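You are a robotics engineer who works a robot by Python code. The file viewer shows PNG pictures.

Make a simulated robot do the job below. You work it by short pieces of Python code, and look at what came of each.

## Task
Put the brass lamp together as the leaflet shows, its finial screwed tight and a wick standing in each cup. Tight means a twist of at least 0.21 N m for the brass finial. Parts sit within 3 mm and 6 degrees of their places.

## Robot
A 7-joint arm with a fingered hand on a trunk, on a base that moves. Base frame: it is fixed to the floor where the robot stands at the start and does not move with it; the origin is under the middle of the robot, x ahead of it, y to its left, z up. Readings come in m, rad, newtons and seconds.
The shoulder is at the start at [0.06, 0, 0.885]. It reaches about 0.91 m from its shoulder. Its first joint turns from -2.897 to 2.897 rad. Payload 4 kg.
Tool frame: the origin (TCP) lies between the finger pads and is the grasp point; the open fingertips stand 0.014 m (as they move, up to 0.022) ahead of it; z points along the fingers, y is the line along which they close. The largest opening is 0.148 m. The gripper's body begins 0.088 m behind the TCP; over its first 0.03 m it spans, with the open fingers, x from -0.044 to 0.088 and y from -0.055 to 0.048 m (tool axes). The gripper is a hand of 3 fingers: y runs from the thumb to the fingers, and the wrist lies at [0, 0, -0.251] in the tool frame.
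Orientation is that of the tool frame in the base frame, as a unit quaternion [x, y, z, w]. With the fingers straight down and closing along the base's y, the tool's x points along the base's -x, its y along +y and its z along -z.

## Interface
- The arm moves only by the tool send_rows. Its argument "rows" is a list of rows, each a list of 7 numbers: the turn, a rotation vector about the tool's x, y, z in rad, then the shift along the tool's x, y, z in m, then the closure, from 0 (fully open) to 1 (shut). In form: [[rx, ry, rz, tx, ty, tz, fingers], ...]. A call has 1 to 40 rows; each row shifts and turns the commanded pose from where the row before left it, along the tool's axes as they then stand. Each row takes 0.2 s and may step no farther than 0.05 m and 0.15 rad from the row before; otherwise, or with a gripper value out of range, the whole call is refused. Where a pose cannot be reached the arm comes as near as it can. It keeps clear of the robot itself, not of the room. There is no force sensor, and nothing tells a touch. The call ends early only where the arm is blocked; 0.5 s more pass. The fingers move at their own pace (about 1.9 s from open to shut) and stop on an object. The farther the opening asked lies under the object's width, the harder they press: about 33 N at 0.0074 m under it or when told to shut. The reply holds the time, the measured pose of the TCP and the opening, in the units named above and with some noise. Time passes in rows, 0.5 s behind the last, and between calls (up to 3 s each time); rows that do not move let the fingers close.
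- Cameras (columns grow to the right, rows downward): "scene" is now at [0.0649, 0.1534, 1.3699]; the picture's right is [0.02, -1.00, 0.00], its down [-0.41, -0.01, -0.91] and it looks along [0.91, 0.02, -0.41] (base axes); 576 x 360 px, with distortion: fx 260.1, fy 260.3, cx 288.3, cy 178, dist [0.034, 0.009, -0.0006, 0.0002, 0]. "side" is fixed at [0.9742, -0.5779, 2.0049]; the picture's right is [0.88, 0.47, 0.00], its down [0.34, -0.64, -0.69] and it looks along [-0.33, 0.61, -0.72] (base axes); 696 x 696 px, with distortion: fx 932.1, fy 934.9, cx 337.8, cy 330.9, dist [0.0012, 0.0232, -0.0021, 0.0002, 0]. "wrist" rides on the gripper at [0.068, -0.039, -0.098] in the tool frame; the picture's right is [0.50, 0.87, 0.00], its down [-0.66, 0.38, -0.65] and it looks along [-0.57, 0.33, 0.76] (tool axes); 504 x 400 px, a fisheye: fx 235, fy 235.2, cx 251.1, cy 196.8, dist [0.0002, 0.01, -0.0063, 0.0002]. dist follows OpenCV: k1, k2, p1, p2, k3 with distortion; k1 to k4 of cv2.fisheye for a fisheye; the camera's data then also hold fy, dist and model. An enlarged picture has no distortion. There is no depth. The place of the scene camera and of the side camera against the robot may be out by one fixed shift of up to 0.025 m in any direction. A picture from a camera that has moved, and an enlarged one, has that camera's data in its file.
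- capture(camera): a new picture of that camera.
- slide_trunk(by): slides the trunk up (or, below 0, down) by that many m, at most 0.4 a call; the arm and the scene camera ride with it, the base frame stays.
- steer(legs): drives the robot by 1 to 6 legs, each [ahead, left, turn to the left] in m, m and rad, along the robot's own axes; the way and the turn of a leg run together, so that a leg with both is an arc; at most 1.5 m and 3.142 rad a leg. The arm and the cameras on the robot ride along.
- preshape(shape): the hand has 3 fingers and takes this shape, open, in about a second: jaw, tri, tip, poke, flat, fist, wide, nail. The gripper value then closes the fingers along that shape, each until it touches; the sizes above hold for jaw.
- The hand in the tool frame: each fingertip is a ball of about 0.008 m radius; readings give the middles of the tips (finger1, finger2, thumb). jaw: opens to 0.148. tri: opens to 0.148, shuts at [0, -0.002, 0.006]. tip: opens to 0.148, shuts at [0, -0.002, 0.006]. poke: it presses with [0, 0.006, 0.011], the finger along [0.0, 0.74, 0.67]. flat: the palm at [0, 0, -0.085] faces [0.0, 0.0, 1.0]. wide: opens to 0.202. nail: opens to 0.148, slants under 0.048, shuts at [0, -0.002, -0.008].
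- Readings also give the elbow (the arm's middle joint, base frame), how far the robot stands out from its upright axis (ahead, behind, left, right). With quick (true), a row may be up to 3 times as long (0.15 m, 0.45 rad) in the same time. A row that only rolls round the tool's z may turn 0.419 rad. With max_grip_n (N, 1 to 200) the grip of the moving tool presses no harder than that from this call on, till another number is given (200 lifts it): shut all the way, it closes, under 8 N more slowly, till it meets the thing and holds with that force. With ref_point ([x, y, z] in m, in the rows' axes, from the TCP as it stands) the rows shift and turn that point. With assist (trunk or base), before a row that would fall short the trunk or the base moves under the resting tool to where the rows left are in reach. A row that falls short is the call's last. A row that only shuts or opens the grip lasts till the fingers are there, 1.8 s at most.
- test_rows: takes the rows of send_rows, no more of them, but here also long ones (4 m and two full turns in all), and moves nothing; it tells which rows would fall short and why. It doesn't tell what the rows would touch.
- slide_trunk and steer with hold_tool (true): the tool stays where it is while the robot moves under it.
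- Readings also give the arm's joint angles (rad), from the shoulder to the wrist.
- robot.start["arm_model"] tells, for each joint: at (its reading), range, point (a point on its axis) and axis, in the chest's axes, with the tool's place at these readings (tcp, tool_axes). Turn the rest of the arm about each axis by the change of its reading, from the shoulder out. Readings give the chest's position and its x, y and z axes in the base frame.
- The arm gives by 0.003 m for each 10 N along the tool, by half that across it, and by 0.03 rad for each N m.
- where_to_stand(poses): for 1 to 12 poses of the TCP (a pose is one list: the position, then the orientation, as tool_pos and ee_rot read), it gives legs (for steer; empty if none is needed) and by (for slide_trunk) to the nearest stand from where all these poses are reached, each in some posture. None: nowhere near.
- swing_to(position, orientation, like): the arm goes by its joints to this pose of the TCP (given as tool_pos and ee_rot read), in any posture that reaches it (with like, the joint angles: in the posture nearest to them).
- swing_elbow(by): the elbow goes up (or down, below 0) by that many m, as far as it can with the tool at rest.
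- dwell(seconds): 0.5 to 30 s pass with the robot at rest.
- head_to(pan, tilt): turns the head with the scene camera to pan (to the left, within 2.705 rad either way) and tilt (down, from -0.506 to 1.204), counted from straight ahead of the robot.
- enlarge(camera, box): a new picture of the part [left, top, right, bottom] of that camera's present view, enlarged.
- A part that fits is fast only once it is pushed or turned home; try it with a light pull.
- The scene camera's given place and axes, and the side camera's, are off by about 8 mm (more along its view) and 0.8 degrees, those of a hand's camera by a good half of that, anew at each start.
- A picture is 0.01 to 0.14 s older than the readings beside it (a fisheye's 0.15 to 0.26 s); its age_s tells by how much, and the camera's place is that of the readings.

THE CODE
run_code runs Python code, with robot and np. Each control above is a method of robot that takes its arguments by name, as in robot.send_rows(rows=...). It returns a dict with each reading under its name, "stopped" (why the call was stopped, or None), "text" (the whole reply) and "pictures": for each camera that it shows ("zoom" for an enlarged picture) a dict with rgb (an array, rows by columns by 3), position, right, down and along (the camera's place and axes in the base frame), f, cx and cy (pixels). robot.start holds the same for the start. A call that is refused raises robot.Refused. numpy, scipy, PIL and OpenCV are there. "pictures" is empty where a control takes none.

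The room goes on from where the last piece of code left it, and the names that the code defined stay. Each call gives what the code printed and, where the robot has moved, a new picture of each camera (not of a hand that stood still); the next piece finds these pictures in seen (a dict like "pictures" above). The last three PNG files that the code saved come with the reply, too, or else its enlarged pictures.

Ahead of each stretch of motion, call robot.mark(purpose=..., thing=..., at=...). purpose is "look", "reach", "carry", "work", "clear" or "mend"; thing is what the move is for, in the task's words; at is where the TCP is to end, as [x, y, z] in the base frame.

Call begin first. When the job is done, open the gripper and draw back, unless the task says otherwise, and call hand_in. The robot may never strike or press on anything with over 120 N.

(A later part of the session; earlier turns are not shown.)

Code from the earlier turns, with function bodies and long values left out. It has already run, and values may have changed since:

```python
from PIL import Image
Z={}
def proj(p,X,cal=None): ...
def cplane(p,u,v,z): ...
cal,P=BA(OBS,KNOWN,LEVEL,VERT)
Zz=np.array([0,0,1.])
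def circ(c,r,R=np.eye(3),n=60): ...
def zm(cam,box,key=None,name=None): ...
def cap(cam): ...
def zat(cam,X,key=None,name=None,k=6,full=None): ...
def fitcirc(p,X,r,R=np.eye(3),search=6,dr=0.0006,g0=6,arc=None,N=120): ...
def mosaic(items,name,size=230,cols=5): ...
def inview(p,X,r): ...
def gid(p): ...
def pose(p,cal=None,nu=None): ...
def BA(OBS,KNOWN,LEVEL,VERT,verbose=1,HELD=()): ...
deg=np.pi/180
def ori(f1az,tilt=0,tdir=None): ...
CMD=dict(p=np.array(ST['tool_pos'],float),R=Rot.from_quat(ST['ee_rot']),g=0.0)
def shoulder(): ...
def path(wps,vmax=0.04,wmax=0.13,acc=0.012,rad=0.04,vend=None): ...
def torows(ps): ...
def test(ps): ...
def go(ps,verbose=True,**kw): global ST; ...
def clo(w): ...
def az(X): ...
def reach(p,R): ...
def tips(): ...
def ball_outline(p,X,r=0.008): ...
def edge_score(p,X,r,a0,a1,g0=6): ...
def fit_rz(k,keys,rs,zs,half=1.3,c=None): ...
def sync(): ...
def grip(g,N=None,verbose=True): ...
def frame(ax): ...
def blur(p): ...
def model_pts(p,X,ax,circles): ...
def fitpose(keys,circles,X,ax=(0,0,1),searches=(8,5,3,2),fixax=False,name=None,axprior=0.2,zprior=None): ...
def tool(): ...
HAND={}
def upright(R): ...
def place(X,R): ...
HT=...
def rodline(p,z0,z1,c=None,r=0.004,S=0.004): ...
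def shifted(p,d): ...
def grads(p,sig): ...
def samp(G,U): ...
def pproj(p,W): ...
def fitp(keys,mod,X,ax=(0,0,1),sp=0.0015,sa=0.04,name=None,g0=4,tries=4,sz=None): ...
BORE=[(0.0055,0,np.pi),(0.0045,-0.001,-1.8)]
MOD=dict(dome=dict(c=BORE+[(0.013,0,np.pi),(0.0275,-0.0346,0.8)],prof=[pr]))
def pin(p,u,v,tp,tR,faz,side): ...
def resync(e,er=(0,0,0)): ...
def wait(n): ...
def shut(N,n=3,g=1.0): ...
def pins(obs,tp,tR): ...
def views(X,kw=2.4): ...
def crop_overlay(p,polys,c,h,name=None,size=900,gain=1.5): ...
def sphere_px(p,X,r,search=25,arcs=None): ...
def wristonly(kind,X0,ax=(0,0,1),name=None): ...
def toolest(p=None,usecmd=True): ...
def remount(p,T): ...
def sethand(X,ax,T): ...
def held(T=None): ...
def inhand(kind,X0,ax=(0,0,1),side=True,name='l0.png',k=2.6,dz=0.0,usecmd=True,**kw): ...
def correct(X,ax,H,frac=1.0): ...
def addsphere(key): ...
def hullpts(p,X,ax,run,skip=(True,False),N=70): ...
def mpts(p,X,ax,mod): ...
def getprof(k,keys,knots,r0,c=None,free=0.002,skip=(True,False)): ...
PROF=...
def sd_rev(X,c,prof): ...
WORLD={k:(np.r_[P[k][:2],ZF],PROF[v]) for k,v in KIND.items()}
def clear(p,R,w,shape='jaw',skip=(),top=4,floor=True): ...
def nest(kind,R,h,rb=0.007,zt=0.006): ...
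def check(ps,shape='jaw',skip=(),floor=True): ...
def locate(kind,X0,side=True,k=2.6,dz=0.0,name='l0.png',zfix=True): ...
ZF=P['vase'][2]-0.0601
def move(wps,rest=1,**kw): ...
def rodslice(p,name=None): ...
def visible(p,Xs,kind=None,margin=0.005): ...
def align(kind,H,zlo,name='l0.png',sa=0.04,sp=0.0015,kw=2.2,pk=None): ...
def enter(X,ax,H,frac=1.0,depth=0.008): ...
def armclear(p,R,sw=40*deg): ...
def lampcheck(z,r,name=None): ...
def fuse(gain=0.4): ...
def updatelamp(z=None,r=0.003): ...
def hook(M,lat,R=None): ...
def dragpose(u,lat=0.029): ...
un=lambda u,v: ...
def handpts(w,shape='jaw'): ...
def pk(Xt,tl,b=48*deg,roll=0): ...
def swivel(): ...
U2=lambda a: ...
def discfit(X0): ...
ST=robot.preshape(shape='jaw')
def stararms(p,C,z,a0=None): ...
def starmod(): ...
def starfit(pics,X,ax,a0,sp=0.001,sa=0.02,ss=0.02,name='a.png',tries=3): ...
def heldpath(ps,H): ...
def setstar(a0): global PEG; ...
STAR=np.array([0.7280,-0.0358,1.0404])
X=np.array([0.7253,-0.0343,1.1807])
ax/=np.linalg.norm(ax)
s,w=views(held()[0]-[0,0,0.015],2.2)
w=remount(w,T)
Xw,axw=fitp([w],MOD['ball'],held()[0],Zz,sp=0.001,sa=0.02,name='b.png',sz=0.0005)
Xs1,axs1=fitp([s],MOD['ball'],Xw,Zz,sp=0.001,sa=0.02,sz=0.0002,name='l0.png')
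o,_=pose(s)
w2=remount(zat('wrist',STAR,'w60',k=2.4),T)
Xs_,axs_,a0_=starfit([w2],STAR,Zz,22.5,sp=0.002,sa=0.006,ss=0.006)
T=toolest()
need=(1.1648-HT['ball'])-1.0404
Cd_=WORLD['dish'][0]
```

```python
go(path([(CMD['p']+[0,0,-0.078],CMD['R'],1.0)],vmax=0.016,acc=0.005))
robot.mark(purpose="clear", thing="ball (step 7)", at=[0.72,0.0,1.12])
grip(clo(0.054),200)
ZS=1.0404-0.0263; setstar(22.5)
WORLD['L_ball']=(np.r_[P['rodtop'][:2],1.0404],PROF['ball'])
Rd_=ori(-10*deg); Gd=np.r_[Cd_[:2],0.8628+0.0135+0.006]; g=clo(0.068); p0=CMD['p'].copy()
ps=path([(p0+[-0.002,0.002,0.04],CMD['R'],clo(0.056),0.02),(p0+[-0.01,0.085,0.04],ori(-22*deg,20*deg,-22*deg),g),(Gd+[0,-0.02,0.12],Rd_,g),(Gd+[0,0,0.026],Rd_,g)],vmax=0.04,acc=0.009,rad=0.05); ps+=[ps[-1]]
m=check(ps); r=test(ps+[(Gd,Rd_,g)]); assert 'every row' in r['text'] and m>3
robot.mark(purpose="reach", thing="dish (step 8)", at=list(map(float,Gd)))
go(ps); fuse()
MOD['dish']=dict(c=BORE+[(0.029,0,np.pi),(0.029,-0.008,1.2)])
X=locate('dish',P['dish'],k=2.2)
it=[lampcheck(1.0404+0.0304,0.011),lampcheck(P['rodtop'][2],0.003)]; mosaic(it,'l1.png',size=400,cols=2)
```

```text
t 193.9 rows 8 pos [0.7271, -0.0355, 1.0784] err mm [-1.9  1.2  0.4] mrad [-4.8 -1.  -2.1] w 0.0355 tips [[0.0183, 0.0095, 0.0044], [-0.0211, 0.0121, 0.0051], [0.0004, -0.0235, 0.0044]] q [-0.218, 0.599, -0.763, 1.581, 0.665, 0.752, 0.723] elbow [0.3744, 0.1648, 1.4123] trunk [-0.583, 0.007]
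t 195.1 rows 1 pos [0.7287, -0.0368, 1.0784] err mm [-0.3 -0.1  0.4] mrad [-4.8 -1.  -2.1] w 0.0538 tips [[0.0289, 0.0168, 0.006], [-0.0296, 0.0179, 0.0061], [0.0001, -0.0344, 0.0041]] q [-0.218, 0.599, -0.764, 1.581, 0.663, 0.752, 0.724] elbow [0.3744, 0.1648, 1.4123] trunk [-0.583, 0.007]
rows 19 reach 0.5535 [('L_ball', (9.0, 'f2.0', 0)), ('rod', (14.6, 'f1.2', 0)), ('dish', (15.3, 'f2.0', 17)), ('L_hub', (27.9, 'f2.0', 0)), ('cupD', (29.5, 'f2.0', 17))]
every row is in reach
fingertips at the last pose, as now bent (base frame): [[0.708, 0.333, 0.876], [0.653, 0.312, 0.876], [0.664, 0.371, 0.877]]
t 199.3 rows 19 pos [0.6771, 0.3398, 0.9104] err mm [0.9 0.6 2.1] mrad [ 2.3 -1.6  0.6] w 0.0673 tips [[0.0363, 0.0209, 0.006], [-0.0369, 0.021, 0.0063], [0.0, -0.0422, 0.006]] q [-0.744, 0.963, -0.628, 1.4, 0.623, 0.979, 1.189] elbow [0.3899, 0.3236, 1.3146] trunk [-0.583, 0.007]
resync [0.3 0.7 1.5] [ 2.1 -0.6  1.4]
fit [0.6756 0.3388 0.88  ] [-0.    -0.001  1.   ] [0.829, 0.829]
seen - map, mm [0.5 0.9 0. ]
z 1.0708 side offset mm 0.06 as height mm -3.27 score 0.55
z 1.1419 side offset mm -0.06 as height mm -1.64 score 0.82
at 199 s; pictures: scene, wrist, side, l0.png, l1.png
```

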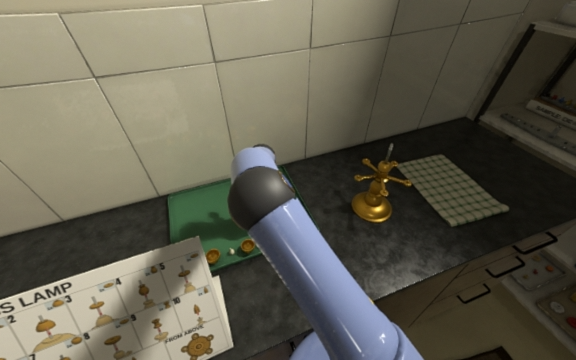

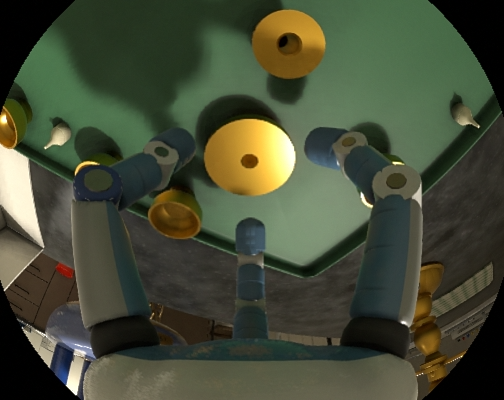

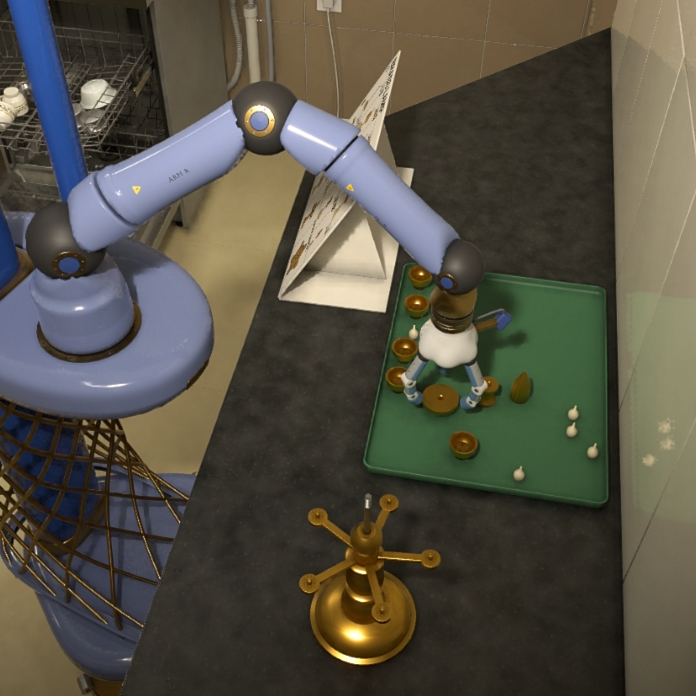

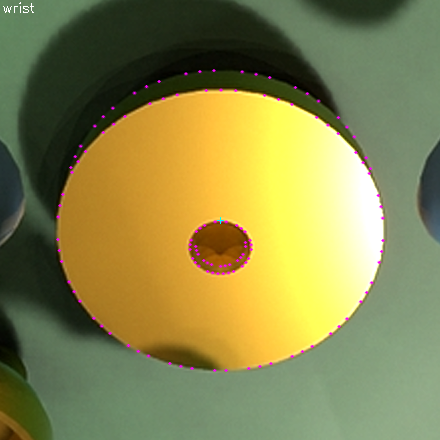

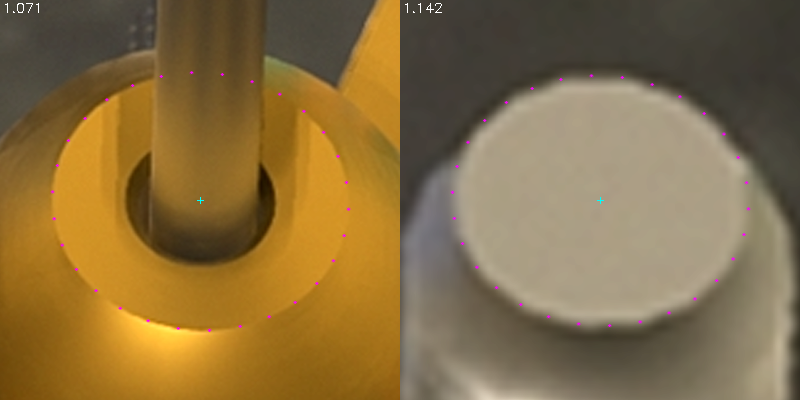

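```python
def updatelamp(z=None,r=0.003):
    global STAR
    z=P['rodtop'][2] if z is None else z
    X=np.r_[P['rodtop'][:2],z]; p=zat('side',X,k=6); c,rr,s,E=fitcirc(p,X,r,search=12,dr=0); d=cplane(p,*c,z)-X
    print('lamp moved mm',(d*1e3).round(2),round(s,2))
    if s>0.7:
        P['rodtop']=P['rodtop']+d;P['rodbot']=P['rodbot']+d
        for k in WORLD:
            if k[:2]=='L_' or k in('rod','base'): WORLD[k]=(WORLD[k][0]+d,WORLD[k][1])
updatelamp(); print(P['rodtop'])
Gd=np.array([0.6760,0.3392,0.8808])
move([(Gd,Rd_,g)],vmax=0.009,acc=0.004,rest=0)
shut(33,n=3); del WORLD['dish']
robot.mark(purpose="carry", thing="dish (step 8)", at=[0.728,-0.036,1.09])
move([(CMD['p']+[0,0,0.02],Rd_,1.0)],vmax=0.008,acc=0.004)
HAND.update(h=np.array([0,0,-0.0005]),a=np.array([0,0,-1.]))
X,ax=inhand('dish',*held(),usecmd=True,sp=0.002,sa=0.04,k=2.2)
```

```text
lamp moved mm [ 0.51 -0.98  0.  ] 0.82
[ 0.728  -0.036   1.1419]
t 200.7 rows 5 pos [0.6745, 0.339, 0.8804] err mm [-1.5 -0.2 -0.4] mrad [3.9 0.7 0.6] w 0.0673 tips [[0.0363, 0.0209, 0.006], [-0.0369, 0.021, 0.0063], [0.0, -0.0422, 0.006]] q [-0.733, 1.004, -0.6, 1.412, 0.644, 0.925, 1.176] elbow [0.396, 0.3276, 1.3054] trunk [-0.583, 0.007]
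t 202.6 rows 3 pos [0.6745, 0.339, 0.8807] err mm [-1.5 -0.2 -0.1] mrad [ 2.3 -1.6  0.6] w 0.0115 tips [[0.0034, 0.0013, -0.0038], [-0.0043, 0.002, -0.0022], [0.0005, -0.007, -0.0007]] q [-0.733, 1.004, -0.602, 1.412, 0.644, 0.925, 1.175] elbow [0.3992, 0.3284, 1.3019] trunk [-0.583, 0.007]
t 204.1 rows 5 pos [0.6753, 0.3384, 0.9021] err mm [-0.7 -0.8  1.3] mrad [ 2.3 -1.6  0.6] w 0.0002 tips [[0.0049, 0.0048, 0.0045], [-0.0049, 0.0052, 0.0049], [0.0, -0.0026, 0.0044]] q [-0.74, 0.97, -0.616, 1.408, 0.625, 0.96, 1.187] elbow [0.3934, 0.3258, 1.3146] trunk [-0.583, 0.007]
fit [0.6737 0.3484 0.9084] [-0.056 -0.039  0.998] [0.35, 0.35, 0.35, 0.346]
in hand [ 0.0015 -0.0096 -0.0068] [-0.065  0.016 -0.998]
at 204 s; pictures: scene, wrist, side, l0.png
```

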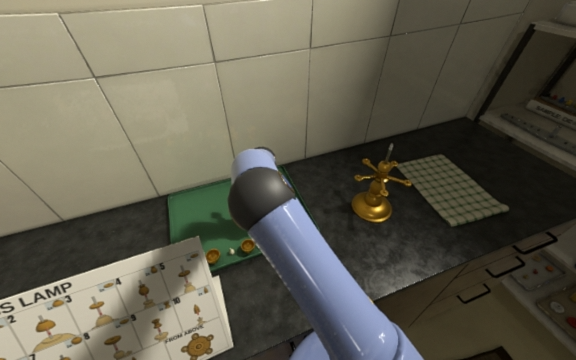

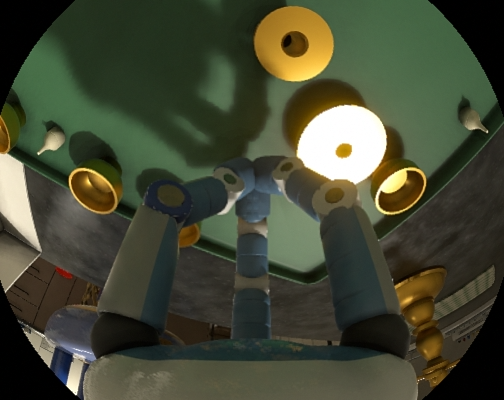

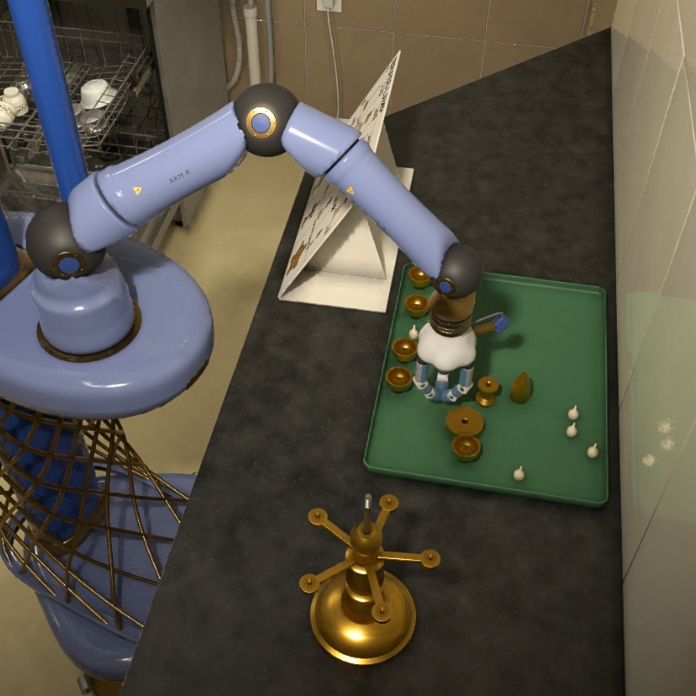

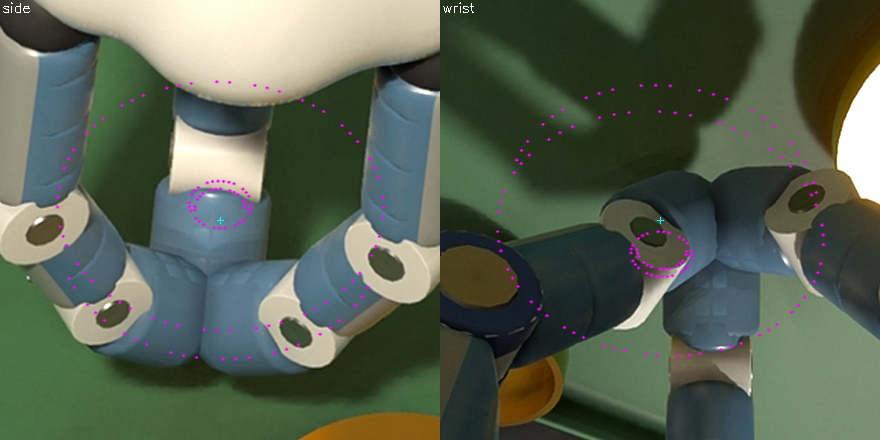

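```python
f=cap('side'); Xn_=cplane(f,464,420,P['dish'][2]); s=zat('side',Xn_,'t11',k=6)
c,rr,sc_,E=fitcirc(s,Xn_,0.029,search=16,dr=0); Xn_=cplane(s,*c,Xn_[2]); print(Xn_,sc_)
Xc=P['cupE']+[0.004,-0.003,0]; c,rr,sc_,E=fitcirc(s,Xc,0.021,search=16,dr=0); Xc=cplane(s,*c,Xc[2]); print(Xc,sc_,Xc-P['cupE'],np.linalg.norm((Xc-Xn_)[:2]))
crop_overlay(s,[(circ(Xn_,0.029),(255,0,255)),(circ(Xc,0.021),(255,0,255))],proj(s,(Xn_+Xc)/2),260,'a.png',gain=1.8)
it=[]
for k,p in Z.items():
    if 'cam' not in p: continue
    o,_=pose(p); d=o-P['dish']; el=np.degrees(np.arctan2(d[2],np.hypot(*d[:2]))); 
    try: uv=proj(p,P['dish']-[0,0,0.008]); E=proj(p,circ(P['dish'],0.029))
    except Exception as e: continue
    H_,W_=p['rgb'].shape[:2]
    if (d@-np.array(p['along']))>0 and 10<uv[0]<W_-10 and 10<uv[1]<H_-10 and el<50 and np.ptp(E[:,0])>45: it.append((np.ptp(E[:,0]),k,round(el),p,uv))
it.sort(key=lambda x:x[2]); print([(round(a),b,c) for a,b,c,_,_ in it])
ims=[crop_overlay(p,[],uv,a*0.7,size=330,gain=1.8) for a,k,el,p,uv in it[:9]]
while len(ims)%3: ims.append(ims[0]*0)
Image.fromarray(np.vstack([np.hstack(ims[i:i+3]) for i in range(0,len(ims),3)])).save('b.png')
```

```text
[0.7277 0.3137 0.8827] 0.7139643052551203
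[0.7493 0.2642 0.8927] 0.7616477864525938 [ 0.0057 -0.0034 -0.    ] 0.053981082914005656
[(85, 'w1', 28), (111, 'w35', 31), (247, 'w36', 31), (126, 's2', 36), (126, 's3', 36), (85, 'w10', 43), (75, 'w11', 43), (210, 'w31', 43), (182, 'w32', 43), (96, 's10', 47), (221, 'b', 50), (221, 't7', 50), (221, 'vs', 50), (221, 't10', 50), (221, 't11', 50)]
at 204 s; pictures: a.png, b.png
```

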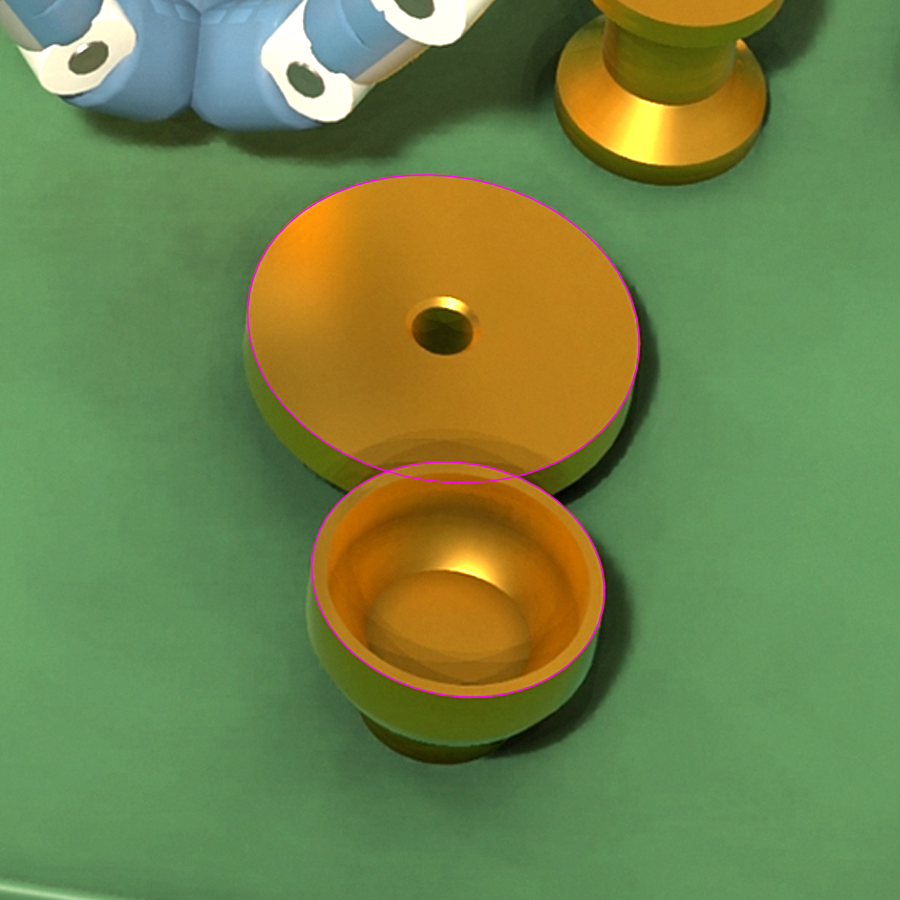

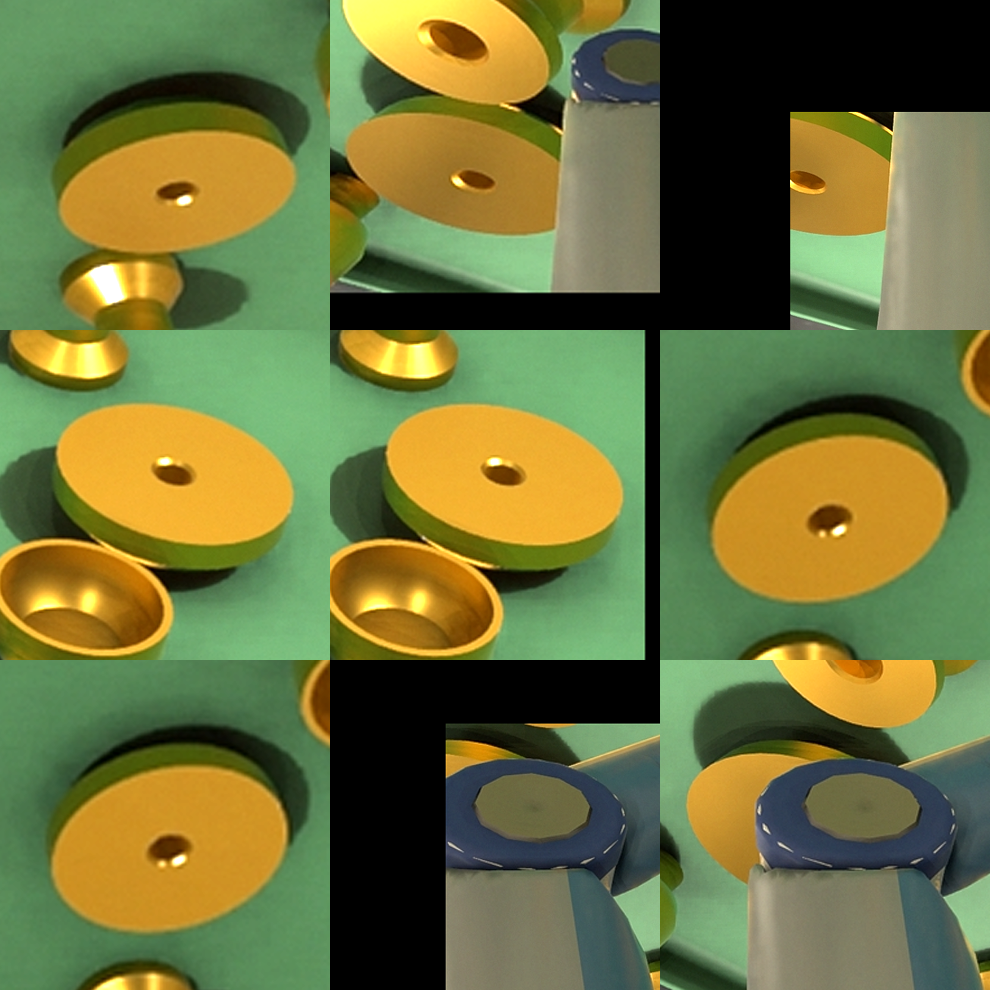

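```python
P['dish']=Xn_.copy(); P['cupE']=Xc.copy(); WORLD['cupE']=(np.r_[Xc[:2],ZF],PROF['cup']); Cd_=np.r_[Xn_[:2],ZF]; WORLD['dish']=(Cd_,PROF['dish'])
for f in range(-10,31,5):
    print(f,clear(np.r_[Cd_[:2],0.8845],ori(f*deg),0.068,skip=('dish',),floor=False,top=3))
Rd_=ori(8*deg); Gd=np.r_[Cd_[:2],0.8845]; g=clo(0.068); p0=CMD['p'].copy()
ps=path([(p0+[0.008,-0.008,0.03],ori(-6*deg),clo(0.03)),(Gd+[-0.008,0.002,0.052],ori(6*deg),g),(Gd+[0,0,0.024],Rd_,g)],vmax=0.016,acc=0.006,rad=0.02); ps+=[ps[-1]]
m=check(ps); r=test(ps); assert 'every row' in r['text'] and m>4
robot.mark(purpose="mend", thing="dish (step 8)", at=list(map(float,Gd)))
go(ps,max_grip_n=200); fuse()
s,w=views(P['dish'],2.2); w=remount(w,(CMD['p']+[0,0,-0.0005],CMD['R']))
X,ax=fitp([w],MOD['dish'],P['dish'],sa=1e-4,tries=2,name='l0.png'); X2,ax=fitp([s,w],MOD['dish'],P['dish'],sa=1e-4,tries=2,name='l1.png'); print(CMD['p'])
```

```text
-10 [('spool', 6.8, 'th.1'), ('cupE', 18.1, 'f1.0'), ('w4', 50.6, 'f1.1')]
-5 [('spool', 11.6, 'th.1'), ('cupE', 19.6, 'f2.0'), ('w4', 52.8, 'f1.1')]
0 [('cupE', 16.0, 'f2.0'), ('spool', 16.5, 'th.1'), ('fin', 53.2, 'cam')]
5 [('cupE', 12.2, 'f2.0'), ('spool', 21.3, 'th.1'), ('fin', 53.4, 'cam')]
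10 [('cupE', 8.3, 'f2.0'), ('spool', 26.1, 'th.1'), ('rim', 50.8, 'f2.1')]
15 [('cupE', 4.2, 'f2.0'), ('spool', 30.8, 'th.1'), ('rim', 48.3, 'f2.1')]
20 [('cupE', 0.0, 'f2.0'), ('spool', 35.4, 'th.1'), ('rim', 46.1, 'f2.1')]
25 [('cupE', -4.3, 'f2.0'), ('spool', 36.1, 'f1.1'), ('rim', 44.3, 'f2.1')]
30 [('cupE', -8.8, 'f2.0'), ('spool', 31.5, 'f1.1'), ('rim', 42.8, 'f2.1')]
rows 10 reach 0.5936 [('cupE', (12.1, 'f2.0', 8)), ('dish', (15.2, 'f1.0', 0)), ('spool', (26.6, 'th.0', 8)), ('floor', (27.9, 'f1.0', 0)), ('cupD', (34.5, 'f2.1', 0))]
every row is in reach
fingertips at the last pose, as now bent (base frame): [[0.733, 0.313, 0.903], [0.726, 0.307, 0.903], [0.725, 0.316, 0.903]]
t 206.5 rows 10 pos [0.7265, 0.3125, 0.9072] err mm [-1.2 -1.2 -1.3] mrad [-2.5  1.2 -1.4] w 0.0669 tips [[0.0365, 0.021, 0.0059], [-0.0367, 0.0213, 0.005], [0.0004, -0.0409, 0.0064]] q [-0.579, 1.049, -0.548, 1.169, 0.543, 1.063, 0.908] elbow [0.4256, 0.2964, 1.2873] trunk [-0.583, 0.007]
resync [-1.7 -0.4 -0.4] [-1.3  1.7 -1.4]
fit [0.7292 0.3135 0.8813] [ 0. -0.  1.] [0.862, 0.862]
fit [0.7282 0.3141 0.8823] [-0.001  0.     1.   ] [0.636, 0.636]
[0.7271 0.3135 0.9083]
at 207 s; pictures: scene, wrist, side, l0.png, l1.png
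```

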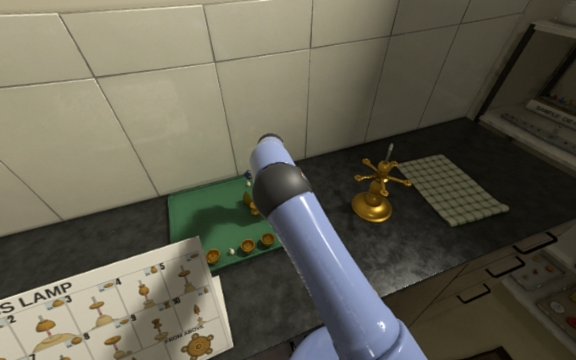

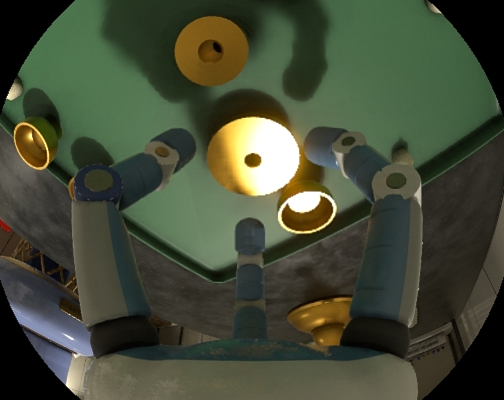

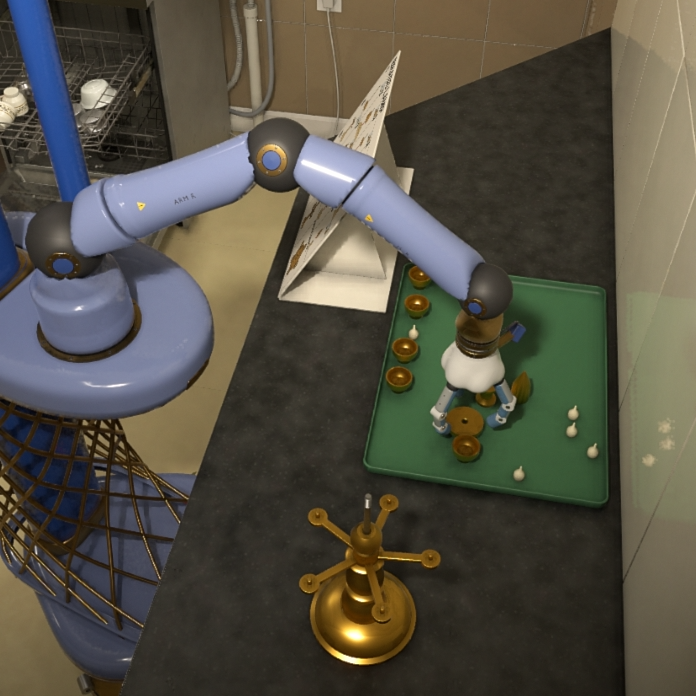

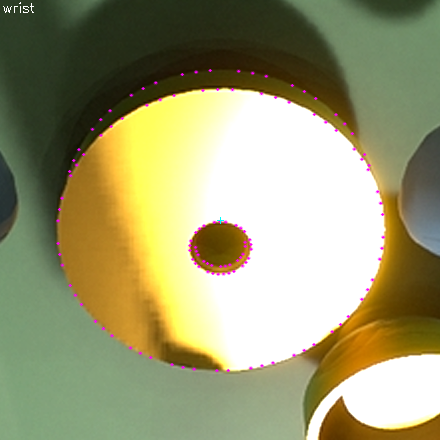

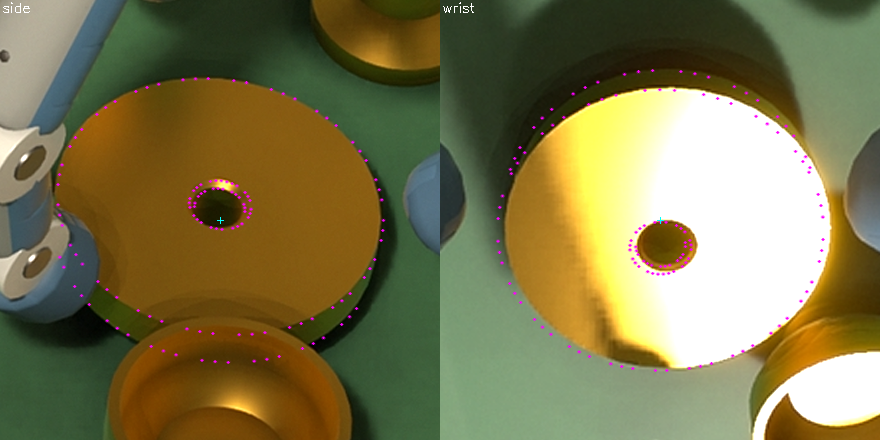

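```python
Gd=np.array([0.7293,0.3137,0.8842]); Rd_=ori(5*deg)
move([(Gd,Rd_,g)],vmax=0.009,acc=0.004,rest=0)
shut(8,n=2)
s,w=views(P['dish'],2.0); T=toolest(w); w=remount(w,T)
X,ax=fitp([w],MOD['dish'],X,sa=0.03,tries=2,name='l0.png'); sethand(X,ax,T)
Image.fromarray(s['rgb']).save('a.png')
```

```text
t 207.9 rows 5 pos [0.7291, 0.3135, 0.883] err mm [-0.2 -0.2 -1.2] mrad [-1.9 -0.6  2.9] w 0.0669 tips [[0.0365, 0.021, 0.0059], [-0.0367, 0.0213, 0.005], [0.0004, -0.0409, 0.0064]] q [-0.574, 1.098, -0.543, 1.154, 0.56, 1.03, 0.951] elbow [0.4344, 0.2971, 1.2757] trunk [-0.583, 0.007]
t 209.2 rows 2 pos [0.729, 0.3136, 0.8829] err mm [-0.3 -0.1 -1.3] mrad [-1.9 -0.6  2.9] w 0.0528 tips [[0.0281, 0.0176, 0.0062], [-0.0314, 0.0169, 0.0049], [-0.0003, -0.0339, 0.0051]] q [-0.572, 1.098, -0.541, 1.154, 0.56, 1.03, 0.949] elbow [0.4344, 0.2971, 1.2757] trunk [-0.583, 0.007]
fit [0.7276 0.3127 0.8819] [ 0.    -0.001  1.   ] [0.851, 0.851]
in hand [-0.0016 -0.      0.0016] [-0.     0.002 -1.   ]
at 209 s; pictures: scene, wrist, side, l0.png, a.png
```

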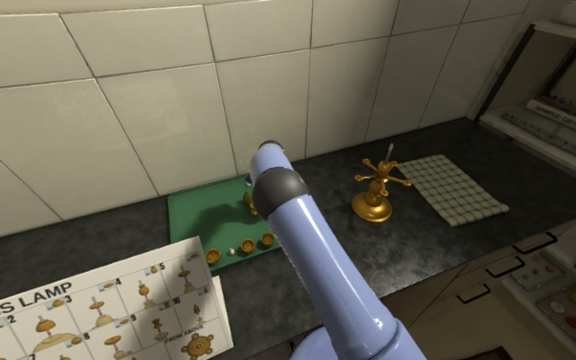

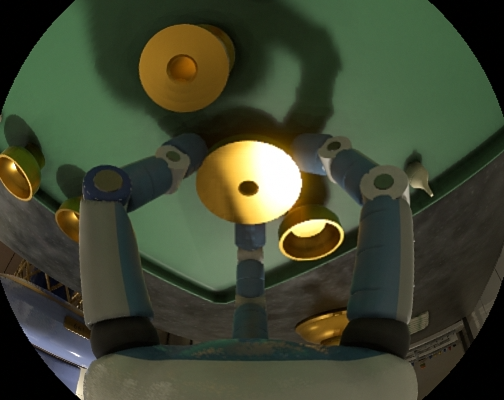

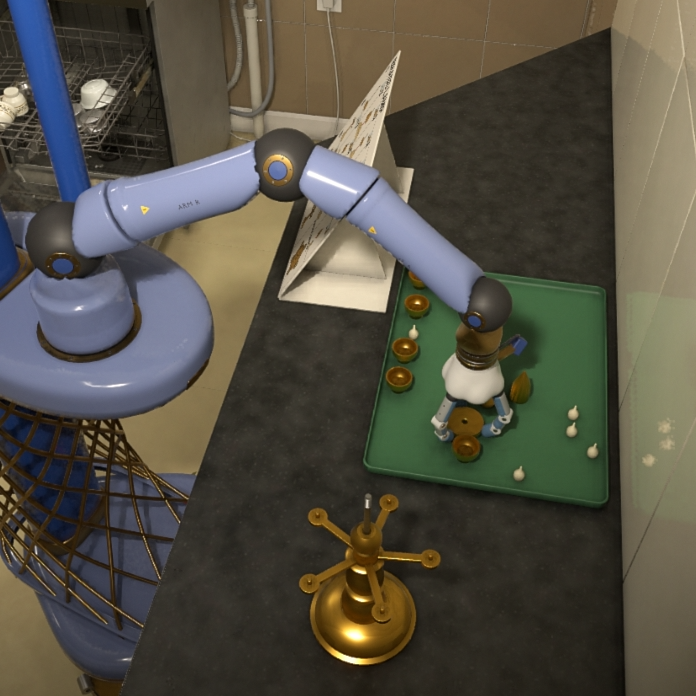

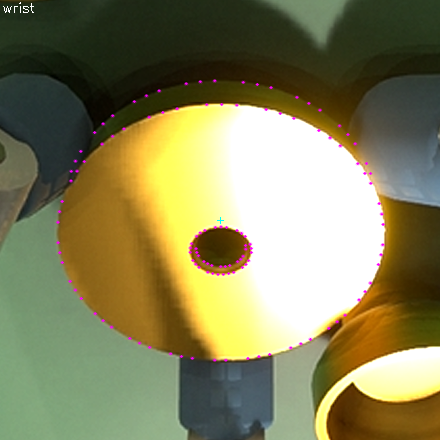

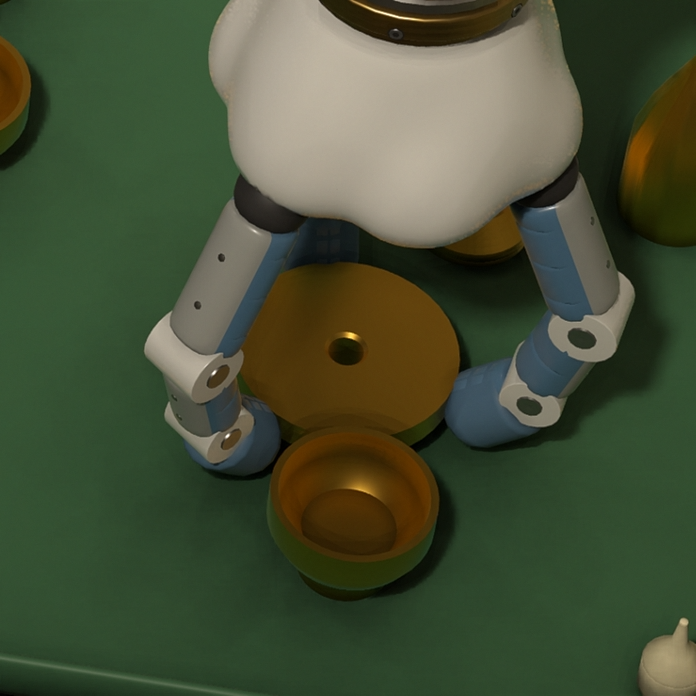

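```python
shut(14,n=2)
if ST['width']>0.049:
    robot.mark(purpose="carry", thing="dish (step 8)", at=[0.728,-0.036,1.09])
    move([(CMD['p']+[-0.001,0.003,0.015],Rd_,1.0)],vmax=0.005,acc=0.003)
Xh,axh=held(); s,w=views(Xh,2.0); T=toolest(w); w=remount(w,T)
X,ax=fitp([w],MOD['dish'],Xh,axh,sa=0.03,tries=3,name='l0.png'); sethand(X,ax,T)
Image.fromarray(s['rgb']).save('a.png')
```

```text
t 209.8 rows 2 pos [0.7291, 0.3135, 0.8825] err mm [-0.2 -0.2 -1.7] mrad [-1.9 -0.6  2.9] w 0.053 tips [[0.0271, 0.0172, 0.0048], [-0.0304, 0.0187, 0.005], [0.0003, -0.0337, 0.0058]] q [-0.572, 1.098, -0.541, 1.154, 0.56, 1.03, 0.949] elbow [0.4344, 0.2971, 1.2757] trunk [-0.583, 0.007]
t 211.1 rows 6 pos [0.7258, 0.3159, 0.9005] err mm [-2.5 -0.8  1.3] mrad [-1.3 -2.5  2.9] w 0.0528 tips [[0.028, 0.016, 0.0055], [-0.0304, 0.0187, 0.005], [0.0002, -0.0334, 0.006]] q [-0.585, 1.065, -0.55, 1.162, 0.55, 1.052, 0.96] elbow [0.4308, 0.2969, 1.2833] trunk [-0.583, 0.007]
fit [0.7258 0.3148 0.8982] [-0.002  0.011  1.   ] [0.848, 0.848, 0.848]
in hand [-0.0021  0.0005  0.0018] [ 0.005 -0.008 -1.   ]
at 211 s; pictures: scene, wrist, side, l0.png, a.png
```

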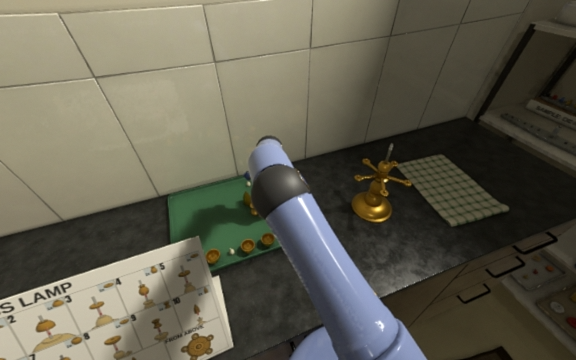

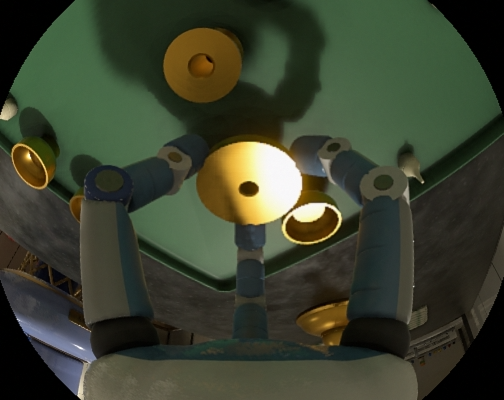

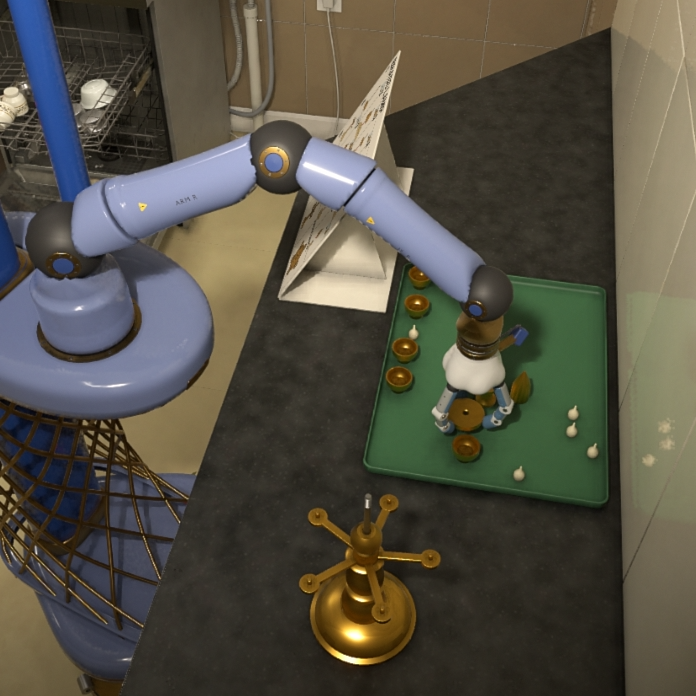

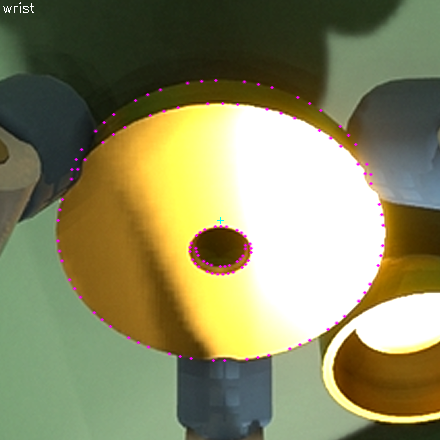

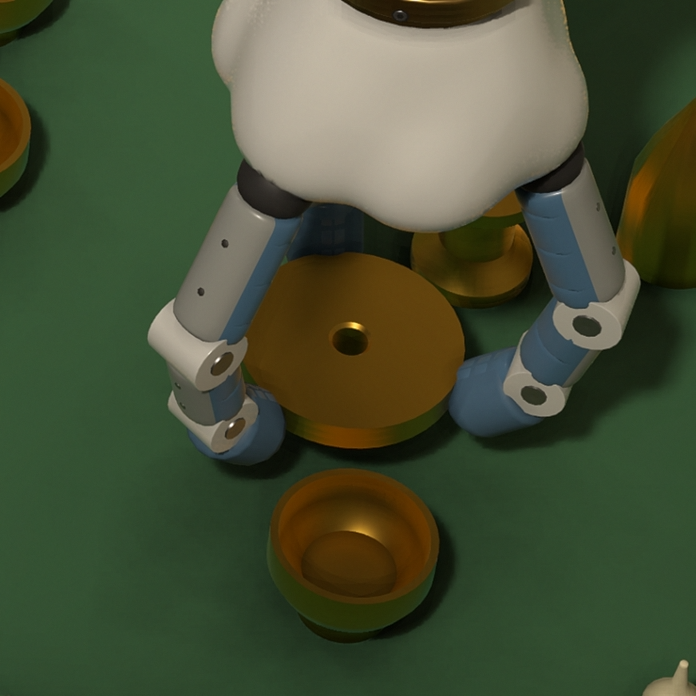

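```python
del WORLD['dish']; HAND['h']=HAND['h']+[0,0,-0.0005]
p1,R1=place(P['rodtop']+[0,0,HT['dish']+0.007],ori(-5*deg)); p0=CMD['p'].copy()
ps=path([(p0+[-0.002,0.0,0.09],Rd_,1.0,0.02),(np.array([0.724,0.10,p1[2]+0.008]),R1,1.0),(p1,R1,1.0)],vmax=0.03,acc=0.005,rad=0.07); ps+=[ps[-1]]
print(heldpath(ps,HT['dish']))
m=check(ps,floor=False); r=test(ps); assert 'every row' in r['text'] and m>4
assert all(dz>0.0065 for dd,dz in heldpath(ps,HT['dish']) if dd<0.06)
go(ps)
def align2(kind,H,kw=2.2,name='l0.png',star=True):
    "wrist alone gives the part in the hand (and its height); the side camera's ray at that height gives its place"
    Xh,axh=held(); s,w=views(Xh-axh*H*0.4,kw); T=toolest(w); w=remount(w,T)
    Xw,axw=fitp([w],MOD[kind],Xh,axh,sp=0.001,sa=0.02,name='l1.png',sz=0.0006,tries=3)
    Xs1,axs1=fitp([s],MOD[kind],Xw,axw,sp=0.0018,sa=0.02,sz=0.0002,name=name,tries=4)
    o,_=pose(s); z=Xw[2]+0.0003; X=o+(Xs1-o)*(z-o[2])/(Xs1[2]-o[2]); ax=(axw+axs1)/2; sethand(Xw,axw,T)
    d=P['rodtop']-(X-ax*H); print('X',X,'rod top - mouth, mm',(d*1e3).round(1),'wrist alone',((P['rodtop']-(Xw-ax*H))*1e3).round(1))
    if star:
        S_=np.r_[WORLD['L_hub'][0][:2],1.0404]; w2=remount(zat('wrist',S_,'w60',k=1.9),T); Xs_,axs_,a0_=starfit([w2],S_,Zz,22.5,sp=0.002,sa=0.004,ss=0.006,tries=2); print('star seen - map',((Xs_-S_)*1e3).round(1))
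    return X,ax,d
X,ax,d=align2('dish',HT['dish'],2.0)
```

```text
[(0.351, -0.259), (0.351, -0.25), (0.351, -0.236), (0.351, -0.217), (0.35, -0.199), (0.345, -0.181), (0.337, -0.164), (0.32, -0.147), (0.299, -0.128), (0.277, -0.108), (0.255, -0.089), (0.233, -0.07), (0.211, -0.051), (0.189, -0.032), (0.166, -0.014), (0.143, -0.0), (0.117, 0.008), (0.09, 0.012), (0.063, 0.011), (0.041, 0.009), (0.024, 0.008), (0.011, 0.008), (0.003, 0.007), (0.0, 0.007), (0.0, 0.007)]
rows 25 reach 0.6566 [('rod', (13.6, 'f2.0', 23)), ('cupE', (17.2, 'f2.1', 0)), ('spool', (26.1, 'th.1', 0)), ('fin', (70.2, 'cam', 0)), ('cupD', (80.5, 'th.1', 0))]
every row is in reach
fingertips at the last pose, as now bent (base frame): [[0.761, -0.037, 1.163], [0.709, -0.064, 1.163], [0.714, -0.004, 1.163]]
t 216.3 rows 25 pos [0.7296, -0.035, 1.1686] err mm [-0.1 -0.3 -0.9] mrad [-0.6 -3.1 -0.7] w 0.0523 tips [[0.028, 0.016, 0.0055], [-0.0304, 0.0187, 0.005], [-0.0003, -0.0344, 0.0065]] q [0.126, 0.906, -0.628, 0.576, 0.499, 1.744, 0.679] elbow [0.439, 0.0888, 1.3319] trunk [-0.583, 0.007]
fit [ 0.7281 -0.0358  1.1669] [0.001 0.    1.   ] [0.835, 0.835, 0.835]
fit [ 0.7274 -0.0352  1.1683] [ 0.001 -0.011  1.   ] [0.649, 0.649, 0.649, 0.649]
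in hand [-0.002   0.0006  0.0021] [ 0.007 -0.007 -1.   ]
X [ 0.7271 -0.0345  1.1672] rod top - mouth, mm [ 1.  -1.7 -6. ] wrist alone [-0.1 -0.3 -5.7]
star [ 0.7287 -0.037   1.04  ] [-0.0341 -0.022   0.9992] 22.5 [0.609, 0.608]
star seen - map [ 0.7 -1.  -0.4]
at 216 s; pictures: scene, wrist, side, l1.png, l0.png, a.png
```

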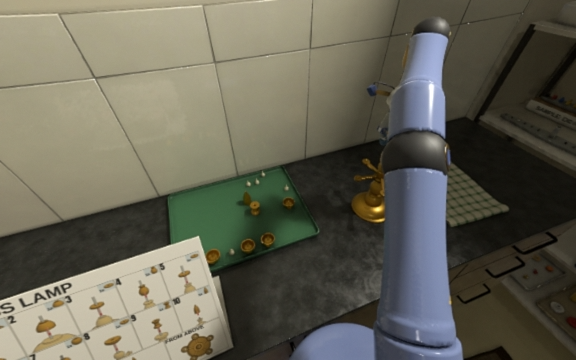

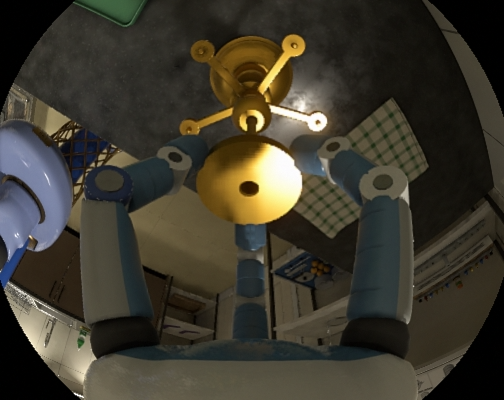

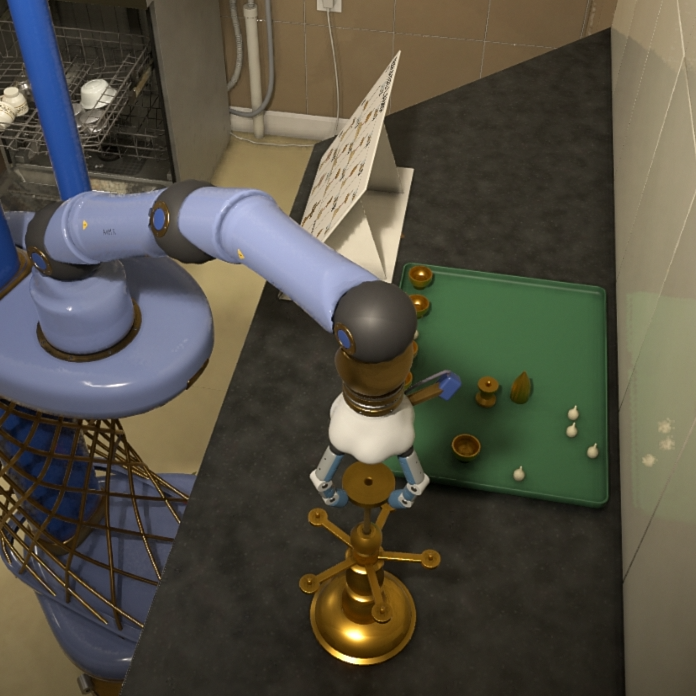

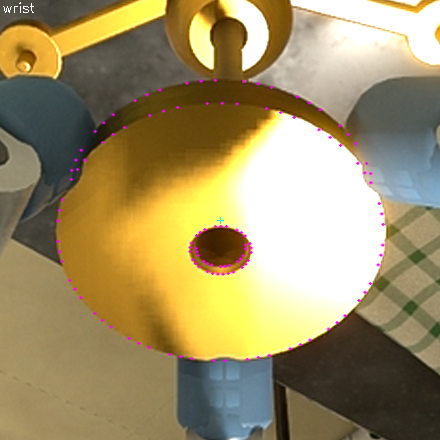

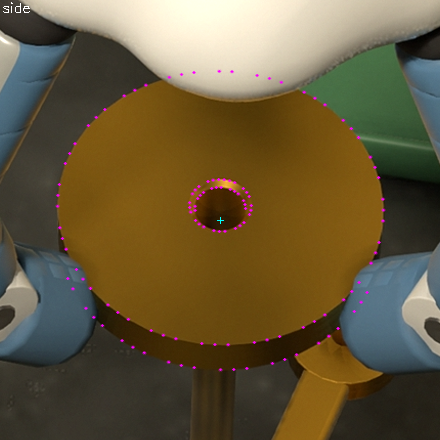

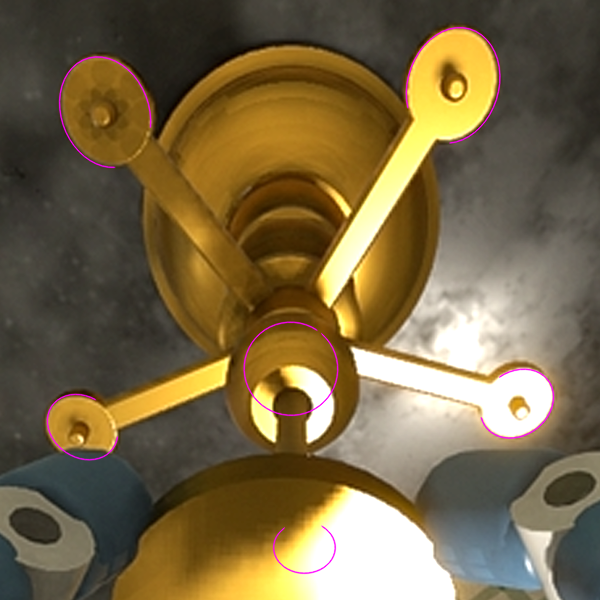

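```python
p=CMD['p']+[0.0007,-0.0012,0]; R=CMD['R']
move([(p-[0,0,0.003],R,1.0),(p-[0,0,0.0145],R,1.0,0.003)],vmax=0.004,acc=0.003,rad=0.001)
X,ax,d=align2('dish',HT['dish'],2.0,star=False)
s=zat('side',np.r_[P['rodtop'][:2],ZS],'t9',k=4); Xs_,axs_,a0_=starfit([s],np.r_[P['rodtop'][:2],1.0404],Zz,22.5,ss=0.01,sa=0.01)
```

```text
t 218.0 rows 7 pos [0.7294, -0.0368, 1.1544] err mm [-1.  -0.9 -0.6] mrad [-0.6 -3.1 -0.7] w 0.0523 tips [[0.028, 0.016, 0.0055], [-0.0313, 0.0173, 0.0049], [-0.0007, -0.0345, 0.0062]] q [0.105, 0.892, -0.63, 0.654, 0.49, 1.686, 0.66] elbow [0.438, 0.0924, 1.3393] trunk [-0.583, 0.007]
fit [ 0.7283 -0.0373  1.1531] [-0.003 -0.001  1.   ] [0.831, 0.831, 0.831]
fit [ 0.7275 -0.0368  1.155 ] [ 0.    -0.011  1.   ] [0.624, 0.624, 0.624, 0.624]
in hand [-0.0018  0.0004  0.0019] [ 0.003 -0.007 -1.   ]
X [ 0.7271 -0.0358  1.1534] rod top - mouth, mm [ 0.9 -0.3  7.8] wrist alone [-0.3  1.1  8.1]
star [ 0.7284 -0.0366  1.0414] [ 0.0003 -0.0027  1.    ] 22.6 [0.534, 0.533, 0.531]
at 218 s; pictures: scene, wrist, side, l1.png, l0.png, a.png
```

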